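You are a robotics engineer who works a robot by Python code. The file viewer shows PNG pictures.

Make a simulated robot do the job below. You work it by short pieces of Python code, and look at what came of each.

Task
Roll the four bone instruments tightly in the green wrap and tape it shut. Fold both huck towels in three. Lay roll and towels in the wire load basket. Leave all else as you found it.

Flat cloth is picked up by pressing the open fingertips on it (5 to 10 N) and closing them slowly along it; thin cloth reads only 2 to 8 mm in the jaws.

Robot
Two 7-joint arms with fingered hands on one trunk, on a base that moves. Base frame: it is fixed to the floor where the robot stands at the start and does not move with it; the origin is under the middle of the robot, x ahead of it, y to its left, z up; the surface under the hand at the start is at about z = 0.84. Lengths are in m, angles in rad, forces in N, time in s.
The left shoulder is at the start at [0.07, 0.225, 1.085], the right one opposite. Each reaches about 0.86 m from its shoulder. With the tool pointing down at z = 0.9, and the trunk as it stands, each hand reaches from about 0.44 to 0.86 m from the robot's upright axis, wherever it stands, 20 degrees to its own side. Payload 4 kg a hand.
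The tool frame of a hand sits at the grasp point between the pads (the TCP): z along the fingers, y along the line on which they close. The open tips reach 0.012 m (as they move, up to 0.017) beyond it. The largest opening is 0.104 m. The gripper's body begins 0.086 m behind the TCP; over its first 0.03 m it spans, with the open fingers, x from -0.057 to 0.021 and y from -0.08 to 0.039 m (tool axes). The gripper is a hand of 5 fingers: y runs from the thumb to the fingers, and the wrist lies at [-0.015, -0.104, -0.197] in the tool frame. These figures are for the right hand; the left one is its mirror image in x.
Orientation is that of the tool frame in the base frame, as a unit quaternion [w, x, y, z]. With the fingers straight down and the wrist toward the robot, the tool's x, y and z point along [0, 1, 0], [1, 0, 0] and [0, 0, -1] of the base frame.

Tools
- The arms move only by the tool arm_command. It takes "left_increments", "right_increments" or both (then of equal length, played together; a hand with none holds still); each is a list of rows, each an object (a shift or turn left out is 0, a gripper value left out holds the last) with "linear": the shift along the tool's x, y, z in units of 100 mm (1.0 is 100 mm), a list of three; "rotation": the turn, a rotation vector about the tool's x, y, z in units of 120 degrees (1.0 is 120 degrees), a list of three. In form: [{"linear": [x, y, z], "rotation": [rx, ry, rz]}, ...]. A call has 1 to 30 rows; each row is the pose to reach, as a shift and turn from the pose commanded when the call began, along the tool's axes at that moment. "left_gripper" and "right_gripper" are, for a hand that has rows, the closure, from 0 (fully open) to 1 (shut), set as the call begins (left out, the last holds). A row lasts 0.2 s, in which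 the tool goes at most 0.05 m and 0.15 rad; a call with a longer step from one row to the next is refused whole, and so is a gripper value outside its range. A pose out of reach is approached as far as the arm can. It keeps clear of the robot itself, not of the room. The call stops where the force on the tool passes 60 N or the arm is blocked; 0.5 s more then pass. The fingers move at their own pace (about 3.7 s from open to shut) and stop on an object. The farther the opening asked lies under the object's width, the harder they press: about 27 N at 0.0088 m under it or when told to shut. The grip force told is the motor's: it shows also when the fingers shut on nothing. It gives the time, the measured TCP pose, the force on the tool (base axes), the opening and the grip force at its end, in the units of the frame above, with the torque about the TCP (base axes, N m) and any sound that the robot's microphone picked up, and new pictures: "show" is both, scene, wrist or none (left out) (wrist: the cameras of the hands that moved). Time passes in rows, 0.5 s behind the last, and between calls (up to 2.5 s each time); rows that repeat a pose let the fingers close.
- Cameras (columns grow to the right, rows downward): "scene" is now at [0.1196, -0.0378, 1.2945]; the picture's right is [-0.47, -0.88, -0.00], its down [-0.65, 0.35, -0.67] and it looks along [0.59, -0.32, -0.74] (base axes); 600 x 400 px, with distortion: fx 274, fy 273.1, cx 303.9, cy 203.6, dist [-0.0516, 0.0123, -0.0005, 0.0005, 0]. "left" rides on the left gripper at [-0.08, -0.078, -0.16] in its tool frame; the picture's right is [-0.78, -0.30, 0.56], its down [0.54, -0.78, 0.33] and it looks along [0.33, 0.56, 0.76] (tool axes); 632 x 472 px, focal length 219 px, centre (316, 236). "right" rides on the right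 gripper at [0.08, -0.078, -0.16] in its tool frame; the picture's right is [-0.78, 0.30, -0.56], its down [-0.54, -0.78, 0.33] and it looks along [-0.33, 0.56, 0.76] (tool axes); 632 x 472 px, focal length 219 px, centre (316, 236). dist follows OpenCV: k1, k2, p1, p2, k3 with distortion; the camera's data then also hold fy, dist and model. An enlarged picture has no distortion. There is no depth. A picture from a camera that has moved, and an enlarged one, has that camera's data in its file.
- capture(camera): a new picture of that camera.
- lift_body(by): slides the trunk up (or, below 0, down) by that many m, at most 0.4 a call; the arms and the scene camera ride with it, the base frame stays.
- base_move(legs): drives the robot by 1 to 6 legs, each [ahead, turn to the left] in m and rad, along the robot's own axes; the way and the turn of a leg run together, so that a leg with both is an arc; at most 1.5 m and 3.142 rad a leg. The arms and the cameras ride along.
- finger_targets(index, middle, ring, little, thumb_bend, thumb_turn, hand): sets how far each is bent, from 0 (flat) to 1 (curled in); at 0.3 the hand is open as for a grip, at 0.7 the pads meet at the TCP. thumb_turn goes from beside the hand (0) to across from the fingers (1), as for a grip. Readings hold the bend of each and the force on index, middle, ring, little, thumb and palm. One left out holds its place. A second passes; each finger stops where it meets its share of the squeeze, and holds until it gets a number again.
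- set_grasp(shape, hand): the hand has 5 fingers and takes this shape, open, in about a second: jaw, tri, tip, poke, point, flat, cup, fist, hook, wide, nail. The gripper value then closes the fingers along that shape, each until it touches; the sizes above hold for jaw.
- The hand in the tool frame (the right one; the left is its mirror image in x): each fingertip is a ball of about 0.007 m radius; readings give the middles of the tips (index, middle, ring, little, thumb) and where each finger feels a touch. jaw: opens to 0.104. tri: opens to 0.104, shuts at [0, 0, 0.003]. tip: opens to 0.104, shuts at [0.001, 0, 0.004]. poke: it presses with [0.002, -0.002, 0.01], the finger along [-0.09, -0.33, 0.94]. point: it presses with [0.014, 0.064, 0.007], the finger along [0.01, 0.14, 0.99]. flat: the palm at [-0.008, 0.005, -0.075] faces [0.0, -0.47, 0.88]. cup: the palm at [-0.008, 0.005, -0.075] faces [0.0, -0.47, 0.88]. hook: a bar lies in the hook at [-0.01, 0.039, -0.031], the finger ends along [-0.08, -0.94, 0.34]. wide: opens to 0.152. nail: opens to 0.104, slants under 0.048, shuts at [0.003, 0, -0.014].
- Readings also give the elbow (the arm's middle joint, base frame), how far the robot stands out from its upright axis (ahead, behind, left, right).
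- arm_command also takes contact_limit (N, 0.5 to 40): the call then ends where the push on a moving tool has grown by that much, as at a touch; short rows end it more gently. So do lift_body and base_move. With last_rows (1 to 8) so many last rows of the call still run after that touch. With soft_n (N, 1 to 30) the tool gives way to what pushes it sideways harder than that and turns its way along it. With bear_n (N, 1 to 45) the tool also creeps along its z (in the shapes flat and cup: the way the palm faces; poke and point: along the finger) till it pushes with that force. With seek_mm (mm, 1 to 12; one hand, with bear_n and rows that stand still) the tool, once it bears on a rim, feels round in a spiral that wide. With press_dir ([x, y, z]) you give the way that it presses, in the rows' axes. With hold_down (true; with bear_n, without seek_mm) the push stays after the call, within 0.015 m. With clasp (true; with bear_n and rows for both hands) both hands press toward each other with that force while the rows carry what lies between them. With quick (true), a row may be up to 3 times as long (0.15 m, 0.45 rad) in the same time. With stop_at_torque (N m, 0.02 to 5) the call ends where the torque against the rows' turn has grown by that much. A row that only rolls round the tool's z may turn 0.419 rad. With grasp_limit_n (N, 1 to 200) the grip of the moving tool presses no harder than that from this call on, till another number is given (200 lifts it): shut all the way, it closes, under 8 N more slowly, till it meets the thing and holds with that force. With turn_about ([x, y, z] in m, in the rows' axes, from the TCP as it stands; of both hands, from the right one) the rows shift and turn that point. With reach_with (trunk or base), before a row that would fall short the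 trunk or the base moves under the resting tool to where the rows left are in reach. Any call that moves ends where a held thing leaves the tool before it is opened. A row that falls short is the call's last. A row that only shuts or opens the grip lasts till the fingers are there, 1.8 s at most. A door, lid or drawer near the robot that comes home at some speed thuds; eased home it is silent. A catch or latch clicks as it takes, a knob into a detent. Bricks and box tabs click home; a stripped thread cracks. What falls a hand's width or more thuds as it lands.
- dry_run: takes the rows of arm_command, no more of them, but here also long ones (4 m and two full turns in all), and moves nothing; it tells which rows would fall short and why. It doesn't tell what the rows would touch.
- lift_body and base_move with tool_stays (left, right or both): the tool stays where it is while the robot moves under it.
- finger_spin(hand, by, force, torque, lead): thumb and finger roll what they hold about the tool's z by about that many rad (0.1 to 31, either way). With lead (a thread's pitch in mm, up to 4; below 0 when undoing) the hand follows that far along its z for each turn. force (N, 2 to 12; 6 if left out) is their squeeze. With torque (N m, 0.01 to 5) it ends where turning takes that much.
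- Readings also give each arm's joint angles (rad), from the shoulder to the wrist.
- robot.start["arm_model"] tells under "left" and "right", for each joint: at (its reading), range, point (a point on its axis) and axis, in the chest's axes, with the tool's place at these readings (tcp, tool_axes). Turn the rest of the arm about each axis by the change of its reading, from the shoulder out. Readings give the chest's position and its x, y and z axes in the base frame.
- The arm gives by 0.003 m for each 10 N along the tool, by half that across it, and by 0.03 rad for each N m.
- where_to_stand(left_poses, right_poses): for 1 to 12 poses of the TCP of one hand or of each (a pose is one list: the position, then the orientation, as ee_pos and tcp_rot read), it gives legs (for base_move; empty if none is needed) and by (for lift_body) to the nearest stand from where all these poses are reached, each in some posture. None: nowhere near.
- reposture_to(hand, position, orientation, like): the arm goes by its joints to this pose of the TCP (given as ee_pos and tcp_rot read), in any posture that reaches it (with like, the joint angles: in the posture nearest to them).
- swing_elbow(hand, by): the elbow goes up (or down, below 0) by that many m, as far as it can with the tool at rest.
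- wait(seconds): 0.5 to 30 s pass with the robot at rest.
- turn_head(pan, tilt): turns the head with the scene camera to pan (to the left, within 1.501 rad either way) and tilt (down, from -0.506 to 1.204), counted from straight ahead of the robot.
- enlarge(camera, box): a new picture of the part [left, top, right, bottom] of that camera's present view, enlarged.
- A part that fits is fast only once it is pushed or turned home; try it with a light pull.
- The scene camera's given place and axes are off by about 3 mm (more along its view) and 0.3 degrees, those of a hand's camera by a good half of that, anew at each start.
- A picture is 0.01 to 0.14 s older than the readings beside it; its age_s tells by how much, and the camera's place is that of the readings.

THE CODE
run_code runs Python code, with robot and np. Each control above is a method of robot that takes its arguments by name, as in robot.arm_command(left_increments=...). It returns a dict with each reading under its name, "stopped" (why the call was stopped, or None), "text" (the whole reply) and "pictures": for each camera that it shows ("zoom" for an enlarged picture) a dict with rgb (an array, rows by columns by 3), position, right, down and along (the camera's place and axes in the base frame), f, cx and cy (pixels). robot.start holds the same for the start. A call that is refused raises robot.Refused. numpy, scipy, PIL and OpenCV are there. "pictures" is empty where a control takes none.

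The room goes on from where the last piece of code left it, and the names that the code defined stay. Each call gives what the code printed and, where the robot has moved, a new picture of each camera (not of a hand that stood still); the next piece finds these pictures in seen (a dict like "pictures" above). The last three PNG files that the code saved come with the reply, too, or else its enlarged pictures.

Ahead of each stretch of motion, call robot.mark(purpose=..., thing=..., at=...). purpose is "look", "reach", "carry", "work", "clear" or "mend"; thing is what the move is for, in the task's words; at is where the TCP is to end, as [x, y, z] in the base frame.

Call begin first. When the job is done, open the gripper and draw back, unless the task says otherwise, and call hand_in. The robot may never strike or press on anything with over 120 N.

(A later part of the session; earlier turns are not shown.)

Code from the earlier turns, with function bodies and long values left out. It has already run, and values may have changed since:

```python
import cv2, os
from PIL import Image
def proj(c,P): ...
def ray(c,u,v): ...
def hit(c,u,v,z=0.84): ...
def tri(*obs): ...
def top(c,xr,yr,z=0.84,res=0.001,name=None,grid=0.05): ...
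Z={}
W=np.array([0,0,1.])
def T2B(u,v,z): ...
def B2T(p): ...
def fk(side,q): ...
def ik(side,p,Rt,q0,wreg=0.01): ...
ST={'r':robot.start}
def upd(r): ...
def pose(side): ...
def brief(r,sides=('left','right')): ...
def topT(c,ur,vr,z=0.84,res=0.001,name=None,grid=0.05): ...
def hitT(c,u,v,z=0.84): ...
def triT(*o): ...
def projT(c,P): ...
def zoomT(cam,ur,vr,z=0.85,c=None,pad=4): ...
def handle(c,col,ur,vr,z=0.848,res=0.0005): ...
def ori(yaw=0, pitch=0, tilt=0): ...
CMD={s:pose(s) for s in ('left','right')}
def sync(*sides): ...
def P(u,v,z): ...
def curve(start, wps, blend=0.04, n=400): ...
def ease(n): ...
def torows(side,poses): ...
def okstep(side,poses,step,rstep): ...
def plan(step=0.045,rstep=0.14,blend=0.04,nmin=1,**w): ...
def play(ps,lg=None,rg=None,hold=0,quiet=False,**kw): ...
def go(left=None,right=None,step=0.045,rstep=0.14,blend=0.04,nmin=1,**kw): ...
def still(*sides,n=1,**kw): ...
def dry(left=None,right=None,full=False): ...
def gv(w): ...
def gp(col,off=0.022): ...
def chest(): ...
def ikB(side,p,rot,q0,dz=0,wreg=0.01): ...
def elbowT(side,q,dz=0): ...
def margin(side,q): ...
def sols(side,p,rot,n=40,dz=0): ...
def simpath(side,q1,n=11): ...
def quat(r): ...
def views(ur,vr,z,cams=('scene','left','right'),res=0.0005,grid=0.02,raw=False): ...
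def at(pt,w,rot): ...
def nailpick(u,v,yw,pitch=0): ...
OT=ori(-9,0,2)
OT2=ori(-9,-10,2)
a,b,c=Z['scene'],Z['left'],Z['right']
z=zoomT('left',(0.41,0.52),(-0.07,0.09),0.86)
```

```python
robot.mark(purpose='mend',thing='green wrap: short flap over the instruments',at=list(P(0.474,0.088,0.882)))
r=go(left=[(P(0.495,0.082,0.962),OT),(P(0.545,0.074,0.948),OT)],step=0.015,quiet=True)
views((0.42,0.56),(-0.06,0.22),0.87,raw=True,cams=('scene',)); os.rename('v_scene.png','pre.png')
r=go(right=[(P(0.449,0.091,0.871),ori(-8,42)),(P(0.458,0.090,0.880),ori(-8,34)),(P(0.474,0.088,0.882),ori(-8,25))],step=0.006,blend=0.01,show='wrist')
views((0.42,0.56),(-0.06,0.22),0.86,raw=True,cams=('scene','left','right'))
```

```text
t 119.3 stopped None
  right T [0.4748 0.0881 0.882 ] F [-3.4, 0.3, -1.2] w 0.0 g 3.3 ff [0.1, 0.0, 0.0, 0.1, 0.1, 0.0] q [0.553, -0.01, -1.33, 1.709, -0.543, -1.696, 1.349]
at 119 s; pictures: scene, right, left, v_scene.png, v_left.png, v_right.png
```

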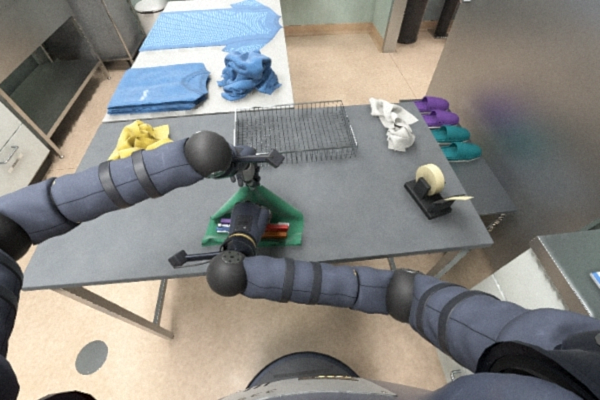

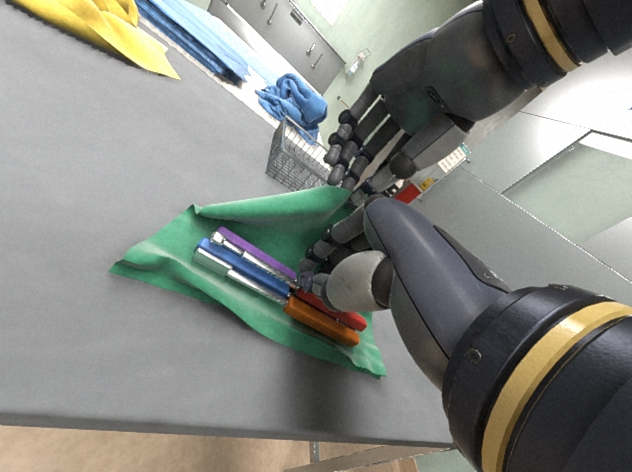

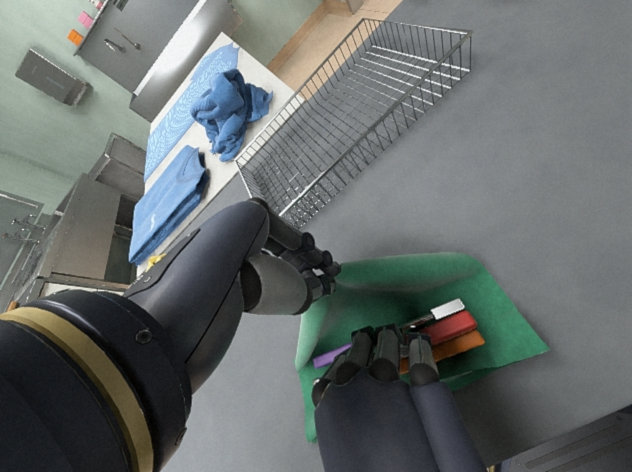

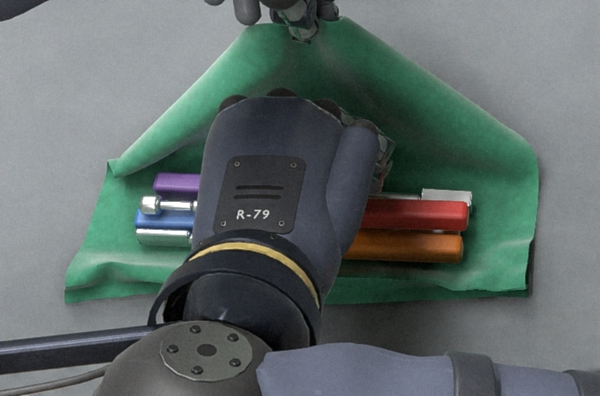

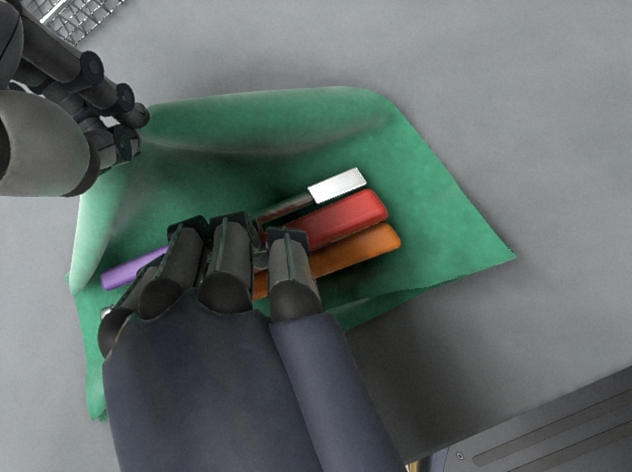

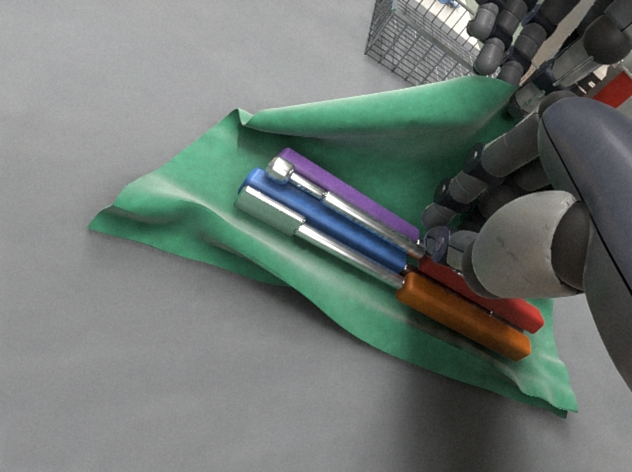

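```python
robot.mark(purpose='mend',thing='green wrap: lay the long side flat again',at=list(P(0.612,0.063,0.857)))
r=go(left=[(P(0.585,0.067,0.915),OT),(P(0.603,0.064,0.88),OT)],right=[(P(0.47,0.075,0.905),ori(-3,18)),(P(0.44,0.0,0.90),ori(6,4,-3))],step=0.015,show='wrist')
views((0.41,0.66),(-0.07,0.23),0.86,raw=True)
```

```text
t 121.8 stopped None
  left T [0.6035 0.0649 0.8752] F [-0.1, 0.8, 0.7] w 0.0 g 15.1 ff [0.0, 0.1, 0.0, 0.1, 0.1, 0.0] q [1.115, 0.499, -1.438, 1.581, 0.627, -1.101, 1.086]
  right T [ 0.4405 -0.      0.8997] F [-0.2, 2.2, 1.4] w 0.0 g 2.6 ff [0.0, 0.0, 0.0, 0.1, 0.0, 0.0] q [0.524, 0.304, -1.045, 2.112, 0.044, -1.662, 1.023]
at 122 s; pictures: scene, right, left, v_scene.png, v_left.png, v_right.png
```

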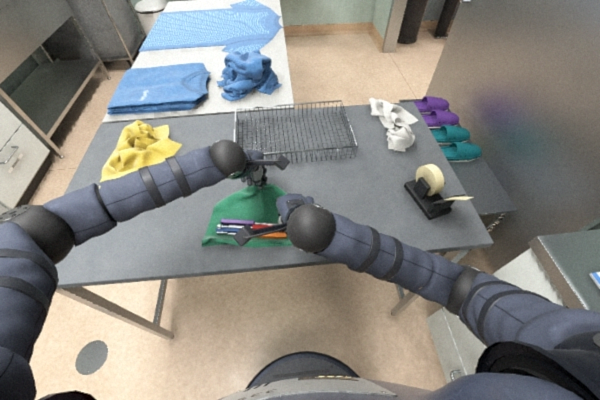

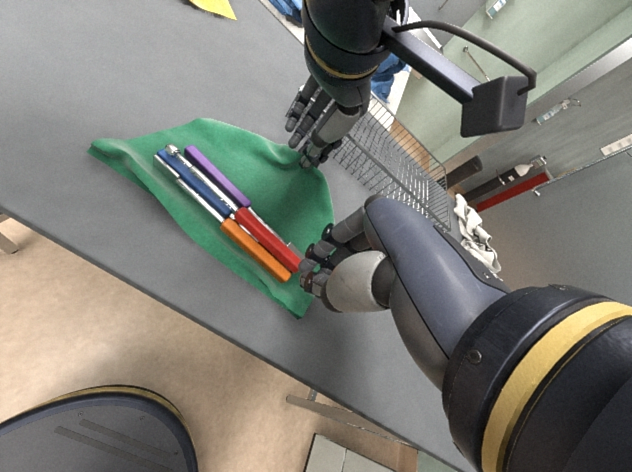

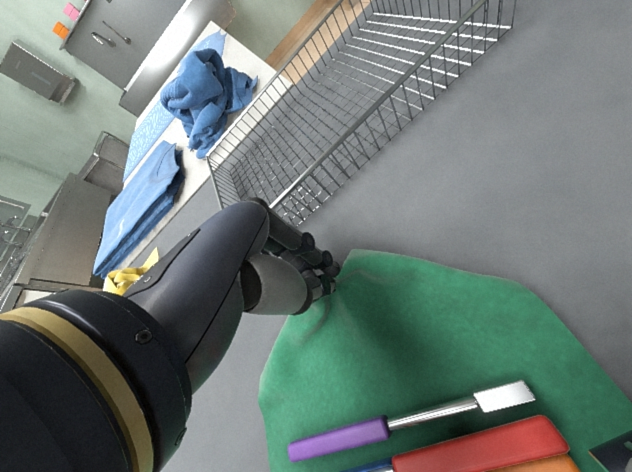

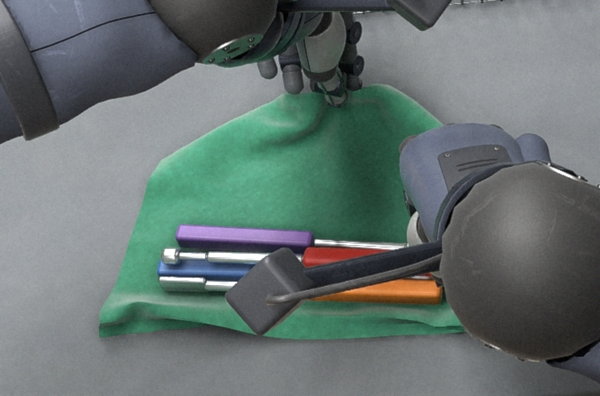

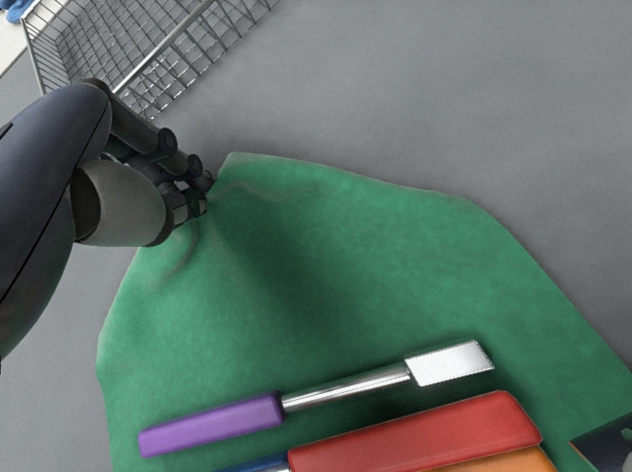

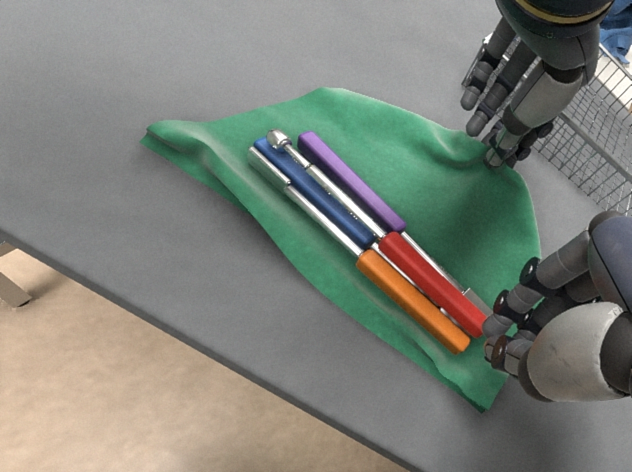

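```python
robot.mark(purpose='mend',thing='green wrap: free the curled far corners',at=list(P(0.455,0.088,0.915)))
r=go(left=[(P(0.555,0.072,0.932),OT),(P(0.50,0.081,0.952),OT),(P(0.468,0.086,0.935),OT),(P(0.452,0.089,0.905),OT)],right=[(P(0.47,-0.09,0.915),ori(15,0,-5)),(P(0.55,-0.09,0.915),ori(15,0,-5))],step=0.018,blend=0.02,rg=gv(0.03),show='wrist')
views((0.41,0.62),(-0.07,0.23),0.86,raw=True)
```

```text
t 124.7 stopped None
  left T [0.4522 0.0902 0.9008] F [-1.6, -0.6, 2.2] w 0.0 g 15.1 ff [0.0, 0.0, 0.1, 0.0, 0.0, 0.0] q [1.038, 0.742, -1.485, 2.194, 0.471, -1.37, 1.354]
  right T [ 0.5509 -0.09    0.9149] F [-4.3, 1.5, 0.3] w 0.0276 g 0.1 ff [0.0, 0.0, 0.0, 0.1, 0.0, 0.0] q [0.682, 0.506, -0.81, 1.857, 0.545, -1.36, 0.654]
at 125 s; pictures: scene, right, left, v_scene.png, v_left.png, v_right.png
```

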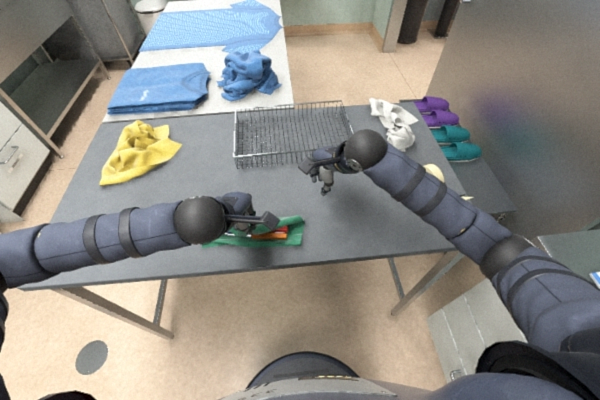

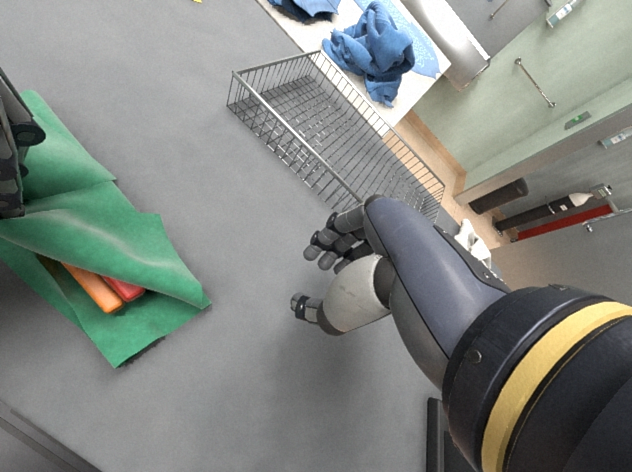

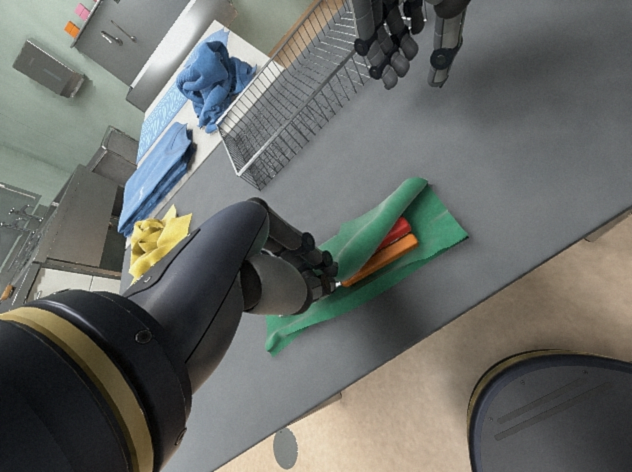

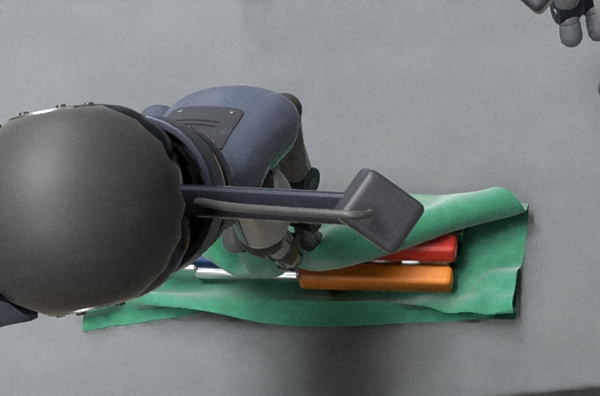

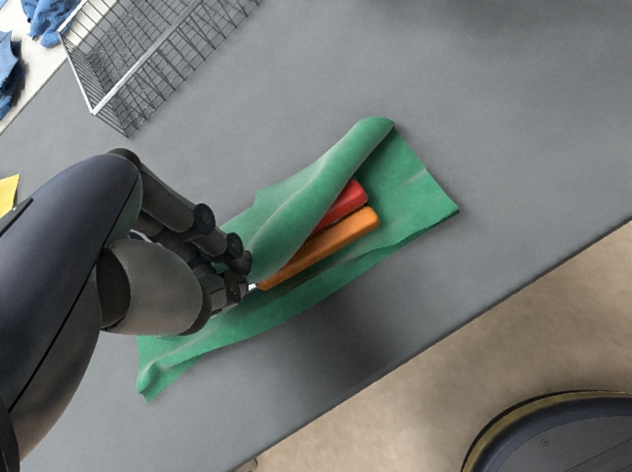

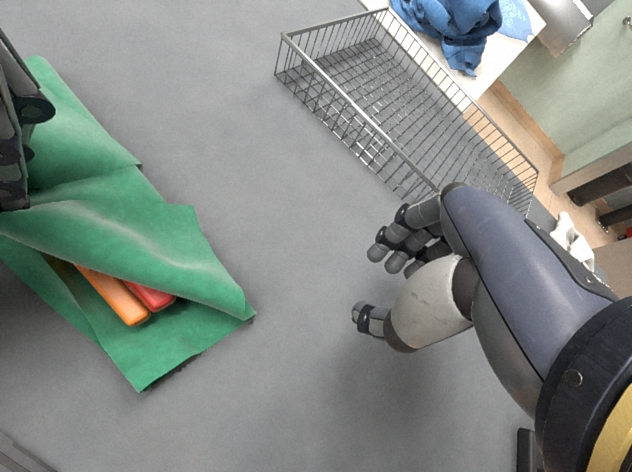

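```python
c=robot.enlarge(camera='right',box=[0,80,240,340])['pictures']['zoom']; Z['right']=c
Image.fromarray(c['rgb']).save('a.png')
c2=robot.enlarge(camera='right',box=[60,150,200,255])['pictures']['zoom']; Z['right2']=c2
Image.fromarray(c2['rgb']).save('b.png')
topT(c,(0.41,0.58),(-0.07,0.23),z=0.845,res=0.0004,name='c.png',grid=0.02);
```

```text
at 125 s; pictures: a.png, b.png, c.png
```

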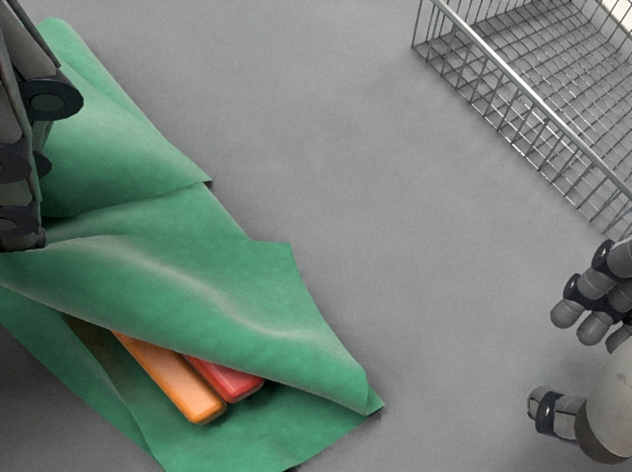

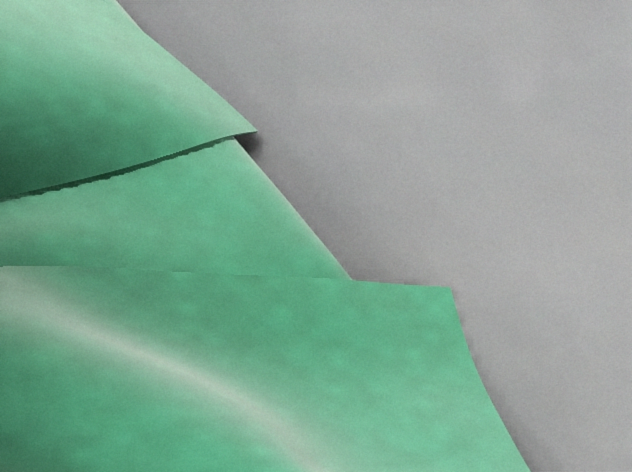

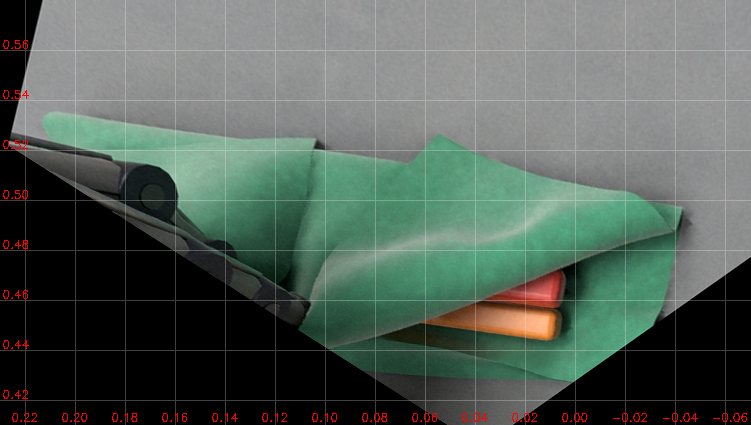

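```python
robot.mark(purpose='mend',thing='green wrap: slide the long side out flat',at=list(P(0.612,0.063,0.858)))
OT3=ori(-9,8,2)
r=go(left=[(P(0.475,0.085,0.888),OT3),(P(0.515,0.079,0.882),OT3),(P(0.545,0.074,0.868),OT3)],right=[(P(0.56,-0.115,0.92),ori(15,0,-5))],step=0.012,blend=0.02,show='wrist')
views((0.41,0.66),(-0.07,0.23),0.85,raw=True)
```

```text
t 127.4 stopped None
  left T [0.5453 0.0748 0.8634] F [-3.1, 0.0, 2.3] w 0.0 g 14.9 ff [0.1, 0.0, 0.0, 0.0, 0.0, 0.0] q [1.03, 0.63, -1.522, 1.871, 0.314, -1.131, 1.339]
  right T [ 0.5609 -0.1153  0.9202] F [-0.9, 2.4, 0.2] w 0.0276 g 0.1 ff [0.0, 0.0, 0.0, 0.1, 0.1, 0.1] q [0.698, 0.562, -0.789, 1.843, 0.607, -1.328, 0.618]
at 127 s; pictures: scene, right, left, v_scene.png, v_left.png, v_right.png
```

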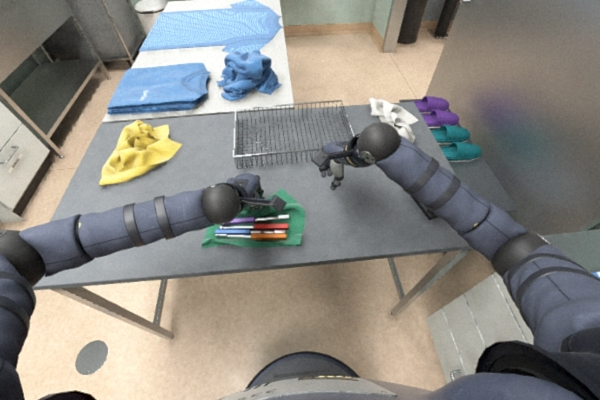

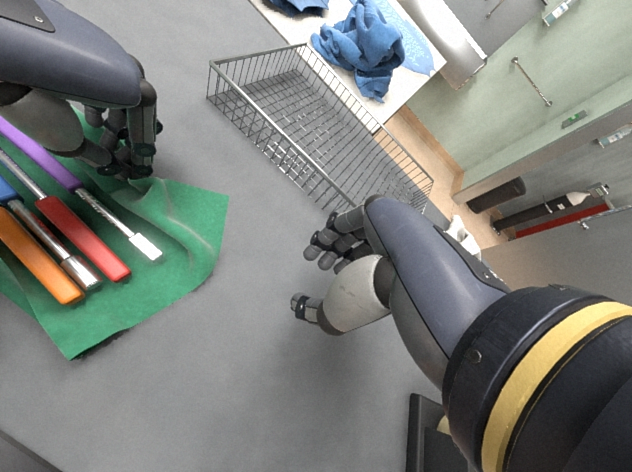

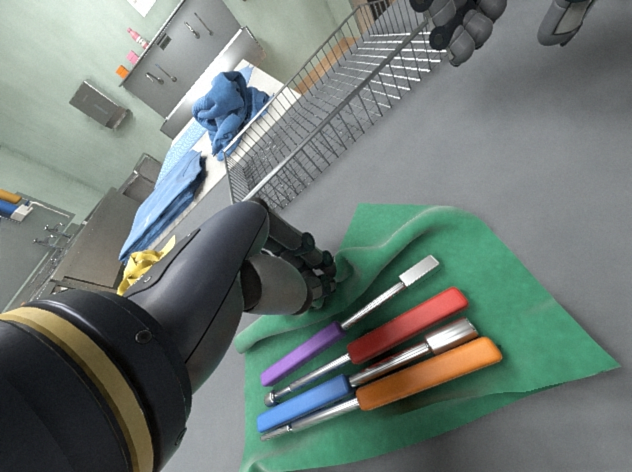

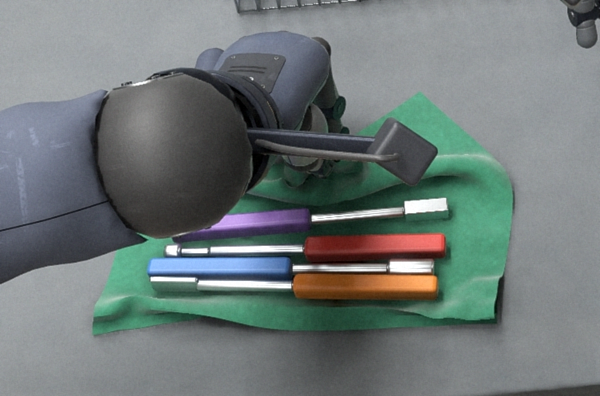

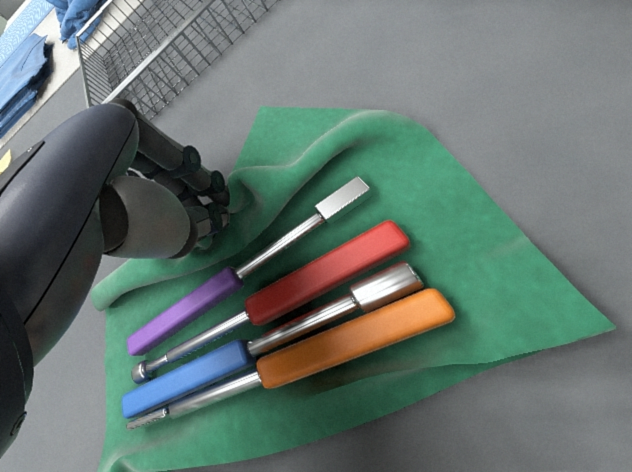

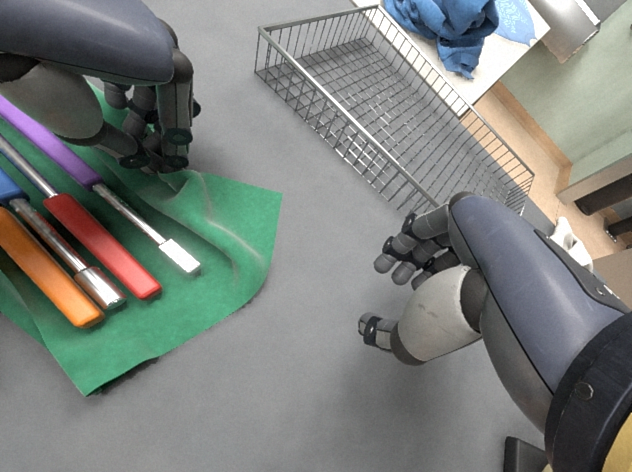

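```python
r=go(left=[(P(0.58,0.069,0.862),OT3),(P(0.622,0.062,0.858),OT)],step=0.012,blend=0.02)
robot.mark(purpose='clear',thing='far edge of the green wrap',at=list(P(0.60,0.13,0.92)))
r=still('left',n=1,lg=gv(0.022))
r=go(left=[(P(0.62,0.065,0.89),OT),(P(0.59,0.15,0.925),ori(-12,0,5))],step=0.025,lg=gv(0.05),show='wrist')
views((0.40,0.68),(-0.08,0.24),0.847,res=0.0005)
```

```text
t 129.5 stopped None
  left T [0.6222 0.0629 0.8539] F [-3.9, 0.6, 1.1] w 0.0 g 15.0 ff [0.0, 0.0, 0.0, 0.1, 0.0, 0.0] q [1.14, 0.456, -1.503, 1.461, 0.649, -1.007, 1.08]
t 130.6 stopped None
  left T [0.622  0.0631 0.8538] F [-3.3, 0.2, 1.0] w 0.0224 g 0.0 ff [0.0, 0.0, 0.0, 0.0, 0.0, 0.0] q [1.138, 0.456, -1.503, 1.463, 0.644, -1.007, 1.082]
t 132.4 stopped None
  left T [0.5898 0.1513 0.9213] F [-1.1, -0.2, 0.4] w 0.0488 g 0.0 ff [0.0, 0.1, 0.1, 0.1, 0.0, 0.0] q [1.201, 0.792, -1.442, 1.752, 0.845, -0.983, 0.93]
at 132 s; pictures: scene, left, v_scene.png, v_left.png, v_right.png
```

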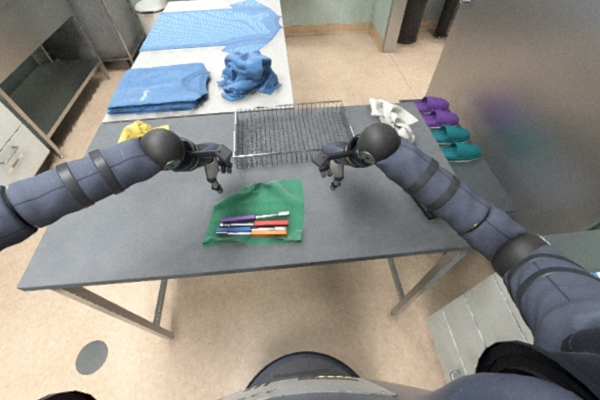

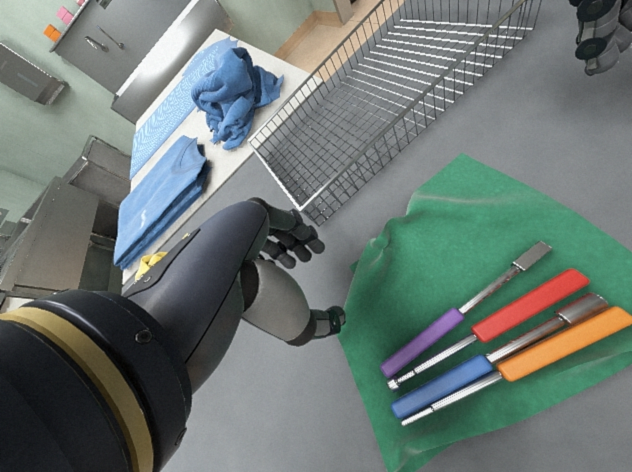

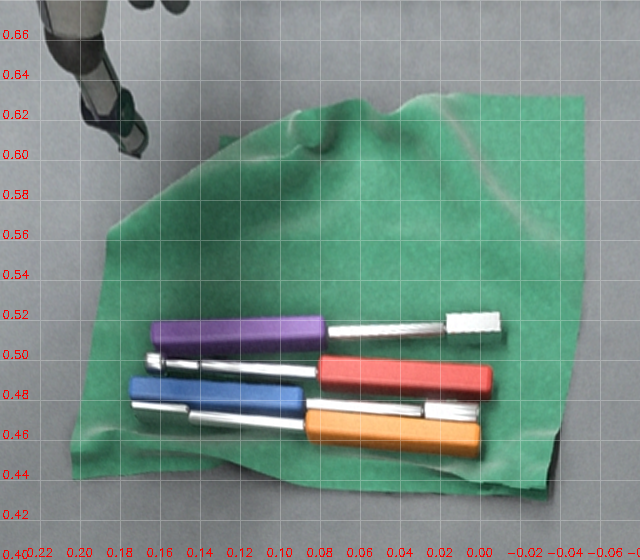

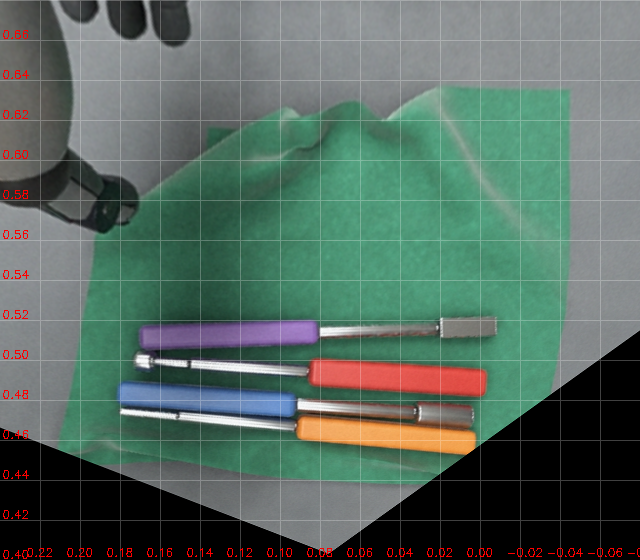

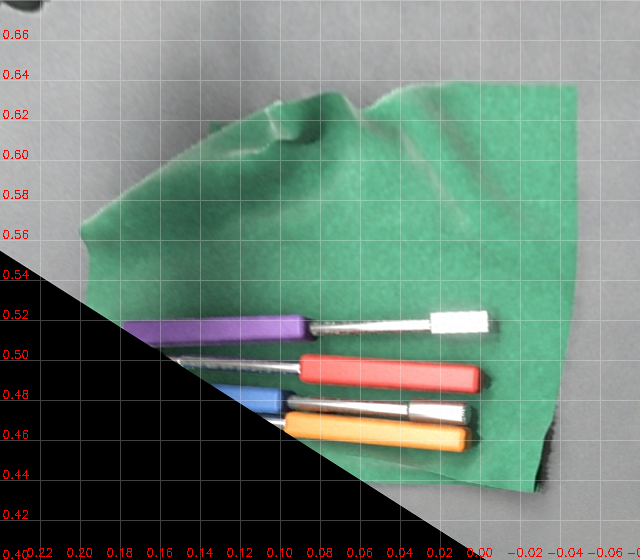

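```python
def tipT(side,i):
    p,ro=pose(side); return B2T(p+ro.apply(ST['r'][side+'_fingertips'][i]))
def down(ro): return [float(x) for x in ro.inv().apply(-W)]
IT=np.array(ST['r']['left_fingertips'][0]); print(IT)
OD=ori(-15,-22,-8)
robot.mark(purpose='mend',thing='far left corner of the green wrap',at=list(at(IT,P(0.648,0.185,0.849),OD)[0]))
sync()
r=go(left=[at(IT,P(0.616,0.136,0.885),OD),at(IT,P(0.6125,0.1325,0.8525),OD)],step=0.018,blend=0.015)
print([tipT('left',i).round(4) for i in range(5)])
r=still('left',n=3,bear_n=5,press_dir=down(OD),show='wrist'); print([tipT('left',i).round(4) for i in range(5)])
views((0.56,0.67),(0.07,0.21),0.847,raw=True)
```

```text
[-0.0063  0.0331  0.0037]
t 134.7 stopped None
  left T [0.5863 0.1451 0.8685] F [-1.8, -0.2, 1.8] w 0.0488 g 0.0 ff [0.0, 0.1, 0.0, 0.0, 0.1, 0.0] q [1.279, 0.503, -1.566, 1.384, 1.082, -1.253, 0.634]
[array([0.6128, 0.132 , 0.8519]), array([0.6171, 0.1487, 0.8539]), array([0.6246, 0.1629, 0.8587]), array([0.634 , 0.1743, 0.873 ]), array([0.5557, 0.1538, 0.8784])]
t 135.5 stopped None
  left T [0.5866 0.1451 0.8658] F [0.3, -0.5, 0.7] w 0.0488 g 0.0 ff [0.0, 0.0, 0.0, 0.0, 0.1, 0.1] q [1.276, 0.499, -1.567, 1.379, 1.079, -1.25, 0.635]
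[array([0.6131, 0.132 , 0.8492]), array([0.6174, 0.1488, 0.8512]), array([0.6248, 0.163 , 0.856 ]), array([0.6342, 0.1745, 0.8703]), array([0.556 , 0.1537, 0.8758])]
at 136 s; pictures: scene, left, v_scene.png, v_left.png, v_right.png
```

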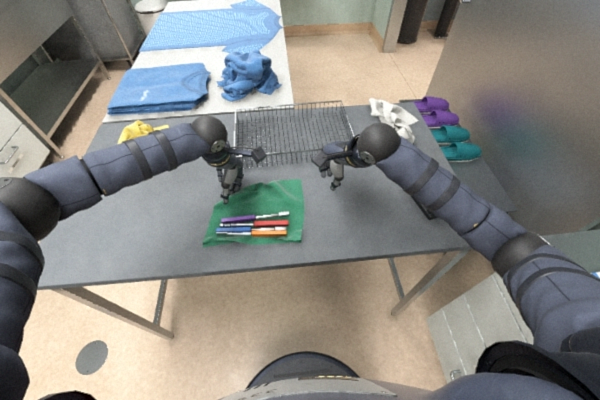

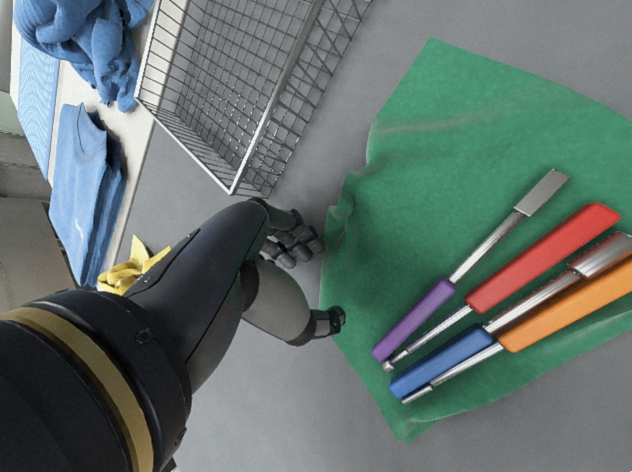

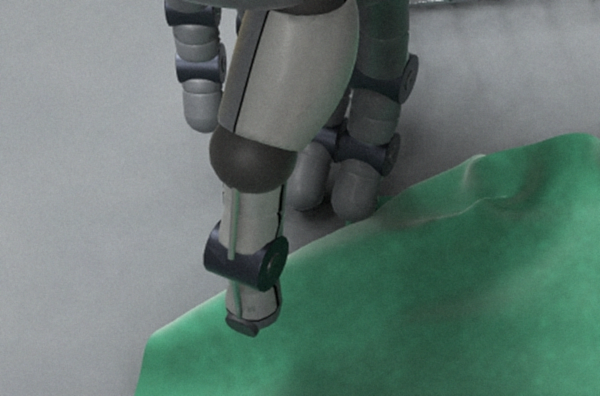

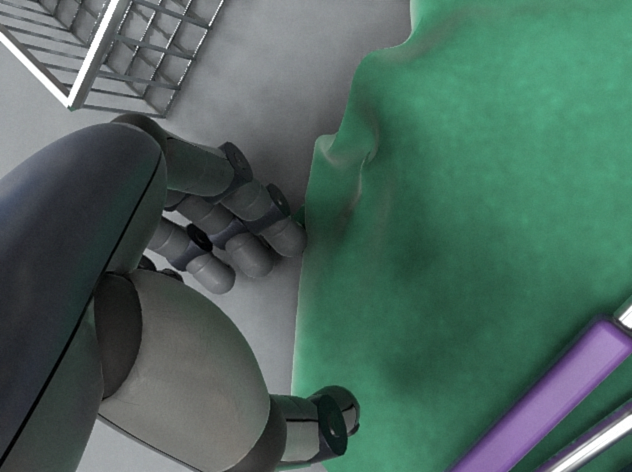

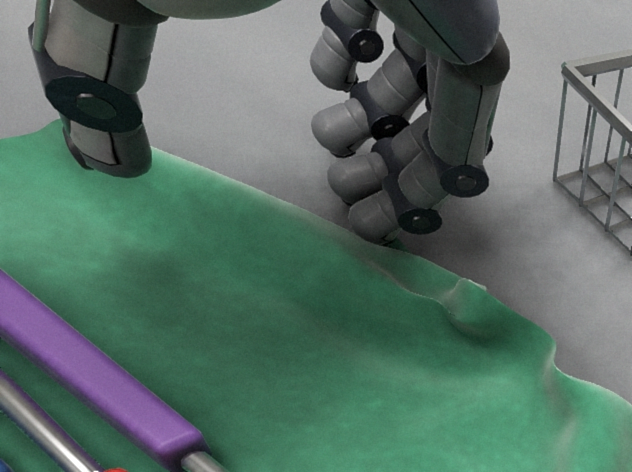

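```python
r=go(left=[at(IT,P(0.6095,0.1285,0.848),OD)],step=0.003,quiet=True)
r=still('left',n=3,bear_n=5,press_dir=down(OD)); z0=tipT('left',0); print(z0)
r=go(left=[at(IT,P(0.645,0.18,z0[2]),OD)],step=0.008,bear_n=5,press_dir=down(OD),show='wrist')
views((0.54,0.68),(0.05,0.22),0.847,raw=True)
```

```text
t 137.1 stopped None
  left T [0.5835 0.1415 0.8647] F [-1.4, 0.7, 6.2] w 0.0484 g 0.1 ff [0.5, 0.0, 0.1, 0.1, 0.0, 0.0] q [1.271, 0.499, -1.567, 1.393, 1.066, -1.248, 0.653]
[0.6073 0.1295 0.8495]
t 139.6 stopped None
  left T [0.6178 0.192  0.8649] F [-1.6, 3.1, 3.8] w 0.0496 g 0.1 ff [0.5, 0.0, 0.0, 0.0, 0.1, 0.0] q [1.272, 0.524, -1.534, 1.234, 1.127, -1.204, 0.459]
at 140 s; pictures: scene, left, v_scene.png, v_left.png, v_right.png
```

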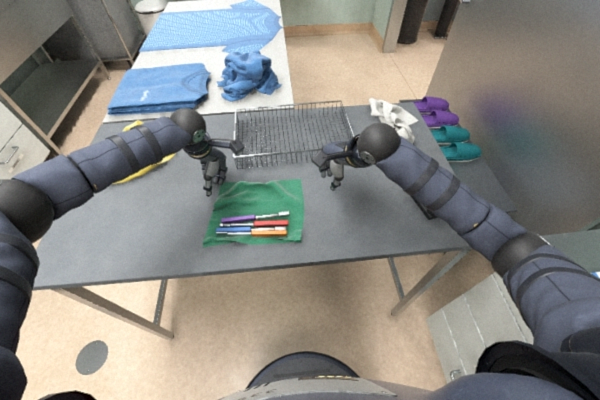

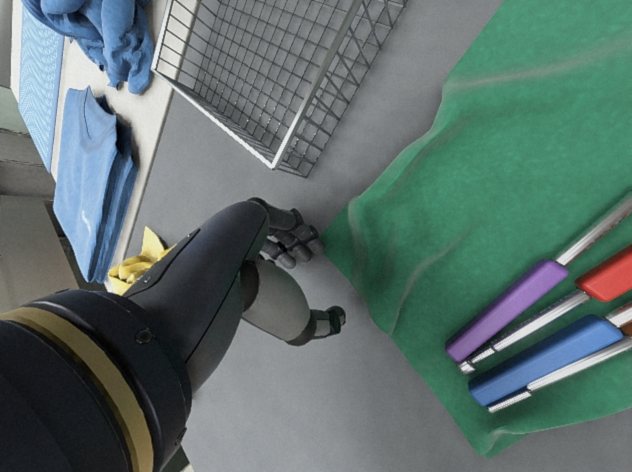

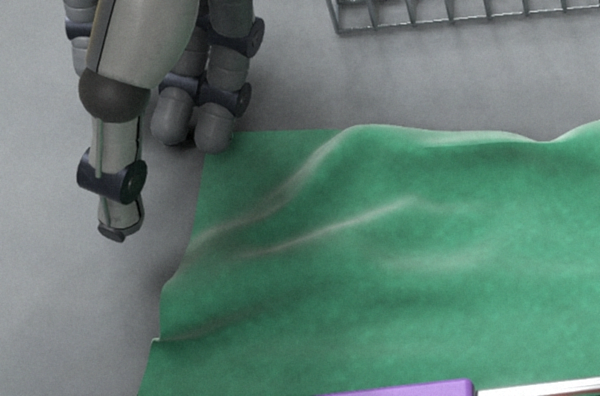

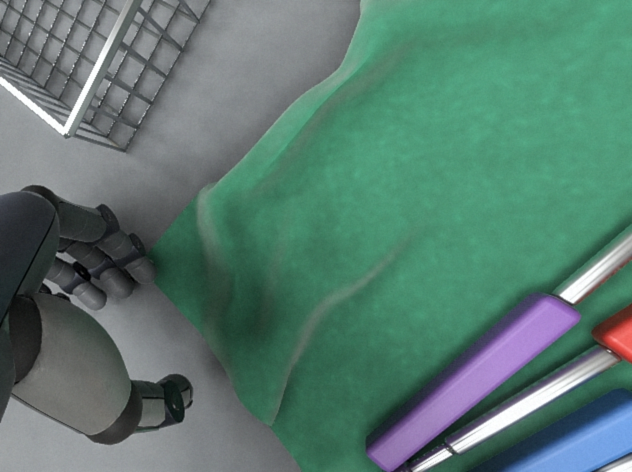

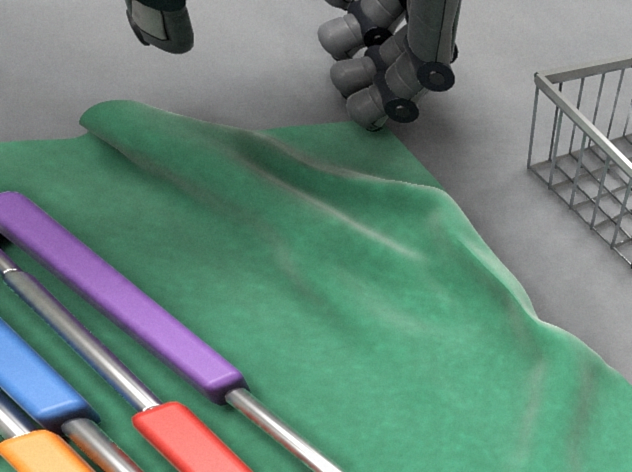

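```python
r=go(left=[at(IT,P(0.658,0.190,z0[2]),OD)],step=0.007,bear_n=5,press_dir=down(OD))
r=upd(robot.set_grasp(shape='nail',hand='right')); sync()
robot.mark(purpose='mend',thing='purple bone instrument: back on the bundle',at=list(P(0.531,0.097,0.8365)))
OLc=ori(-20,0,5)
r=go(left=[(CMD['left'][0]+0.04*W,OD),(P(0.54,0.30,0.93),OLc),(P(0.47,0.31,0.93),OLc)],right=[(P(0.53,0.06,0.90),ori(1.5)),(P(0.5205,0.096,0.885),ori(1.5)),(P(0.5205,0.096,0.862),ori(1.5))],step=0.025,blend=0.02,rg=gv(0.024),lg=gv(0.02),show='wrist')
views((0.42,0.68),(-0.07,0.23),0.85,res=0.0005)
```

```text
t 140.6 stopped None
  left T [0.6306 0.2036 0.8655] F [-4.4, 2.1, 4.1] w 0.0496 g 0.2 ff [0.7, 0.0, 0.0, 0.0, 0.0, 0.1] q [1.274, 0.511, -1.522, 1.162, 1.148, -1.192, 0.394]
t 144.4 stopped None
  left T [0.4701 0.3105 0.9285] F [-3.4, 0.7, 0.3] w 0.0188 g 0.1 ff [0.0, 0.1, 0.0, 0.0, 0.1, 0.2] q [1.03, 1.41, -1.356, 2.056, 1.155, -0.693, 0.454]
  right T [0.5217 0.0963 0.8615] F [-1.4, 0.0, 1.6] w 0.0244 g 0.1 ff [0.0, 0.0, 0.1, 0.0, 0.0, 0.0] q [0.712, -0.033, -1.101, 1.503, 0.056, -1.553, 1.082]
at 144 s; pictures: scene, right, left, v_scene.png, v_left.png, v_right.png
```

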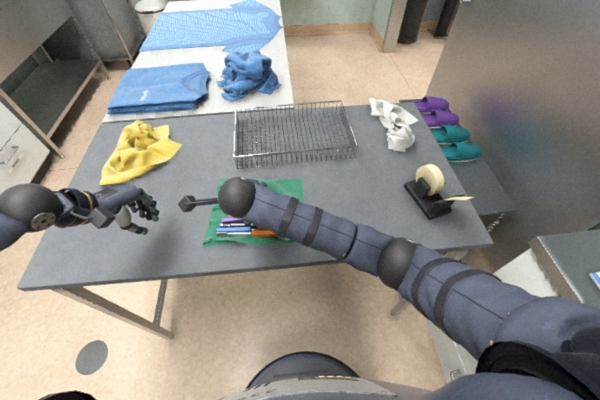

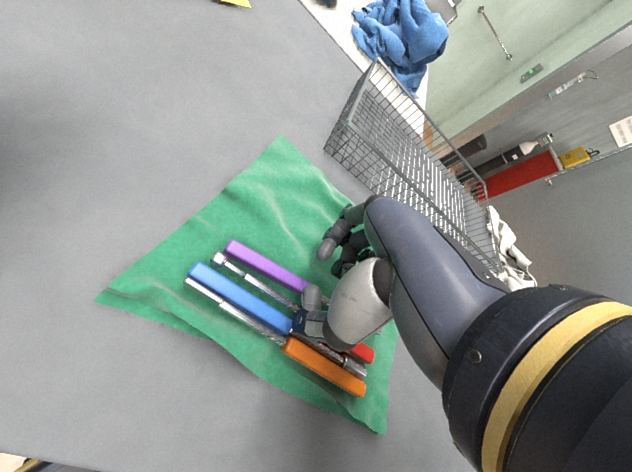

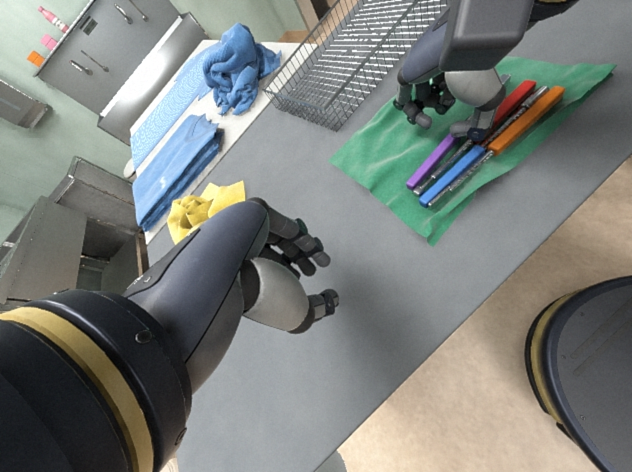

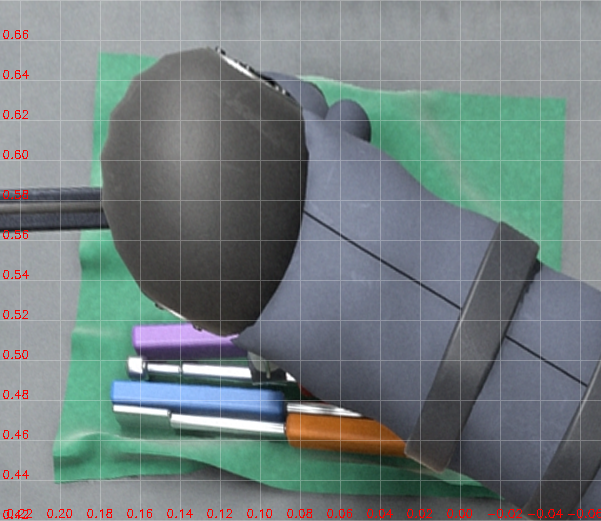

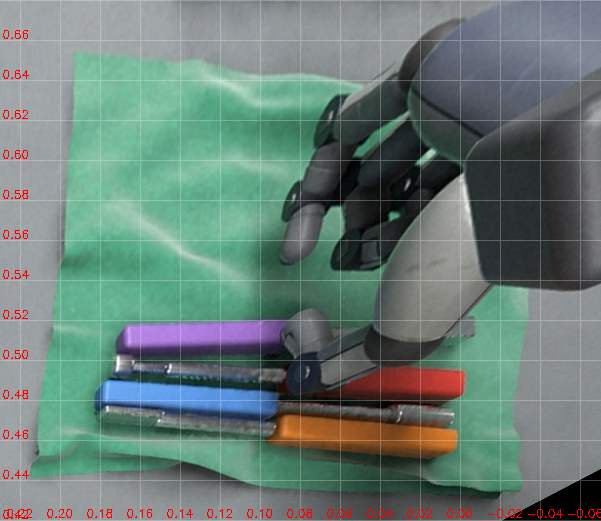

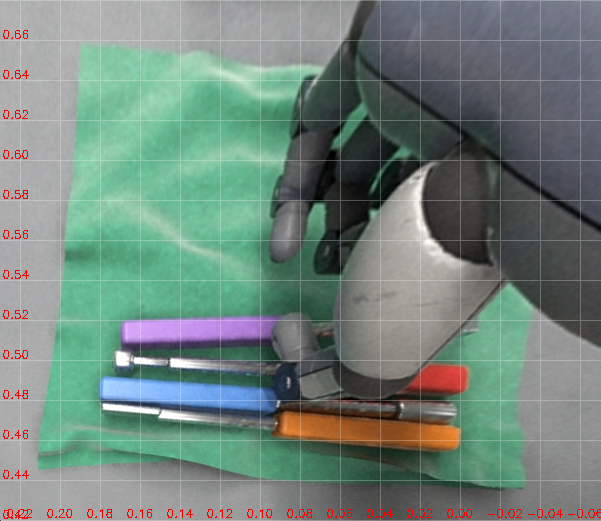

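```python
ro=ori(1.5)
r=go(right=[(P(0.5215,0.097,0.8435),ro),(P(0.531,0.097,0.840),ro),(P(0.543,0.097,0.837),ro)],step=0.005,blend=0.004)
views((0.44,0.58),(-0.03,0.21),0.85,raw=True,cams=('left','right'))
topT(Z['right'],(0.44,0.58),(-0.03,0.21),z=0.852,res=0.0004,name='a.png',grid=0.02);
```

```text
t 146.7 stopped None
  right T [0.5444 0.0968 0.8375] F [-2.6, 1.5, 1.8] w 0.024 g 0.0 ff [0.1, 0.0, 0.1, 0.1, 2.0, 0.0] q [0.771, -0.028, -1.162, 1.374, 0.117, -1.438, 1.129]
at 147 s; pictures: scene, right, v_left.png, v_right.png, a.png
```

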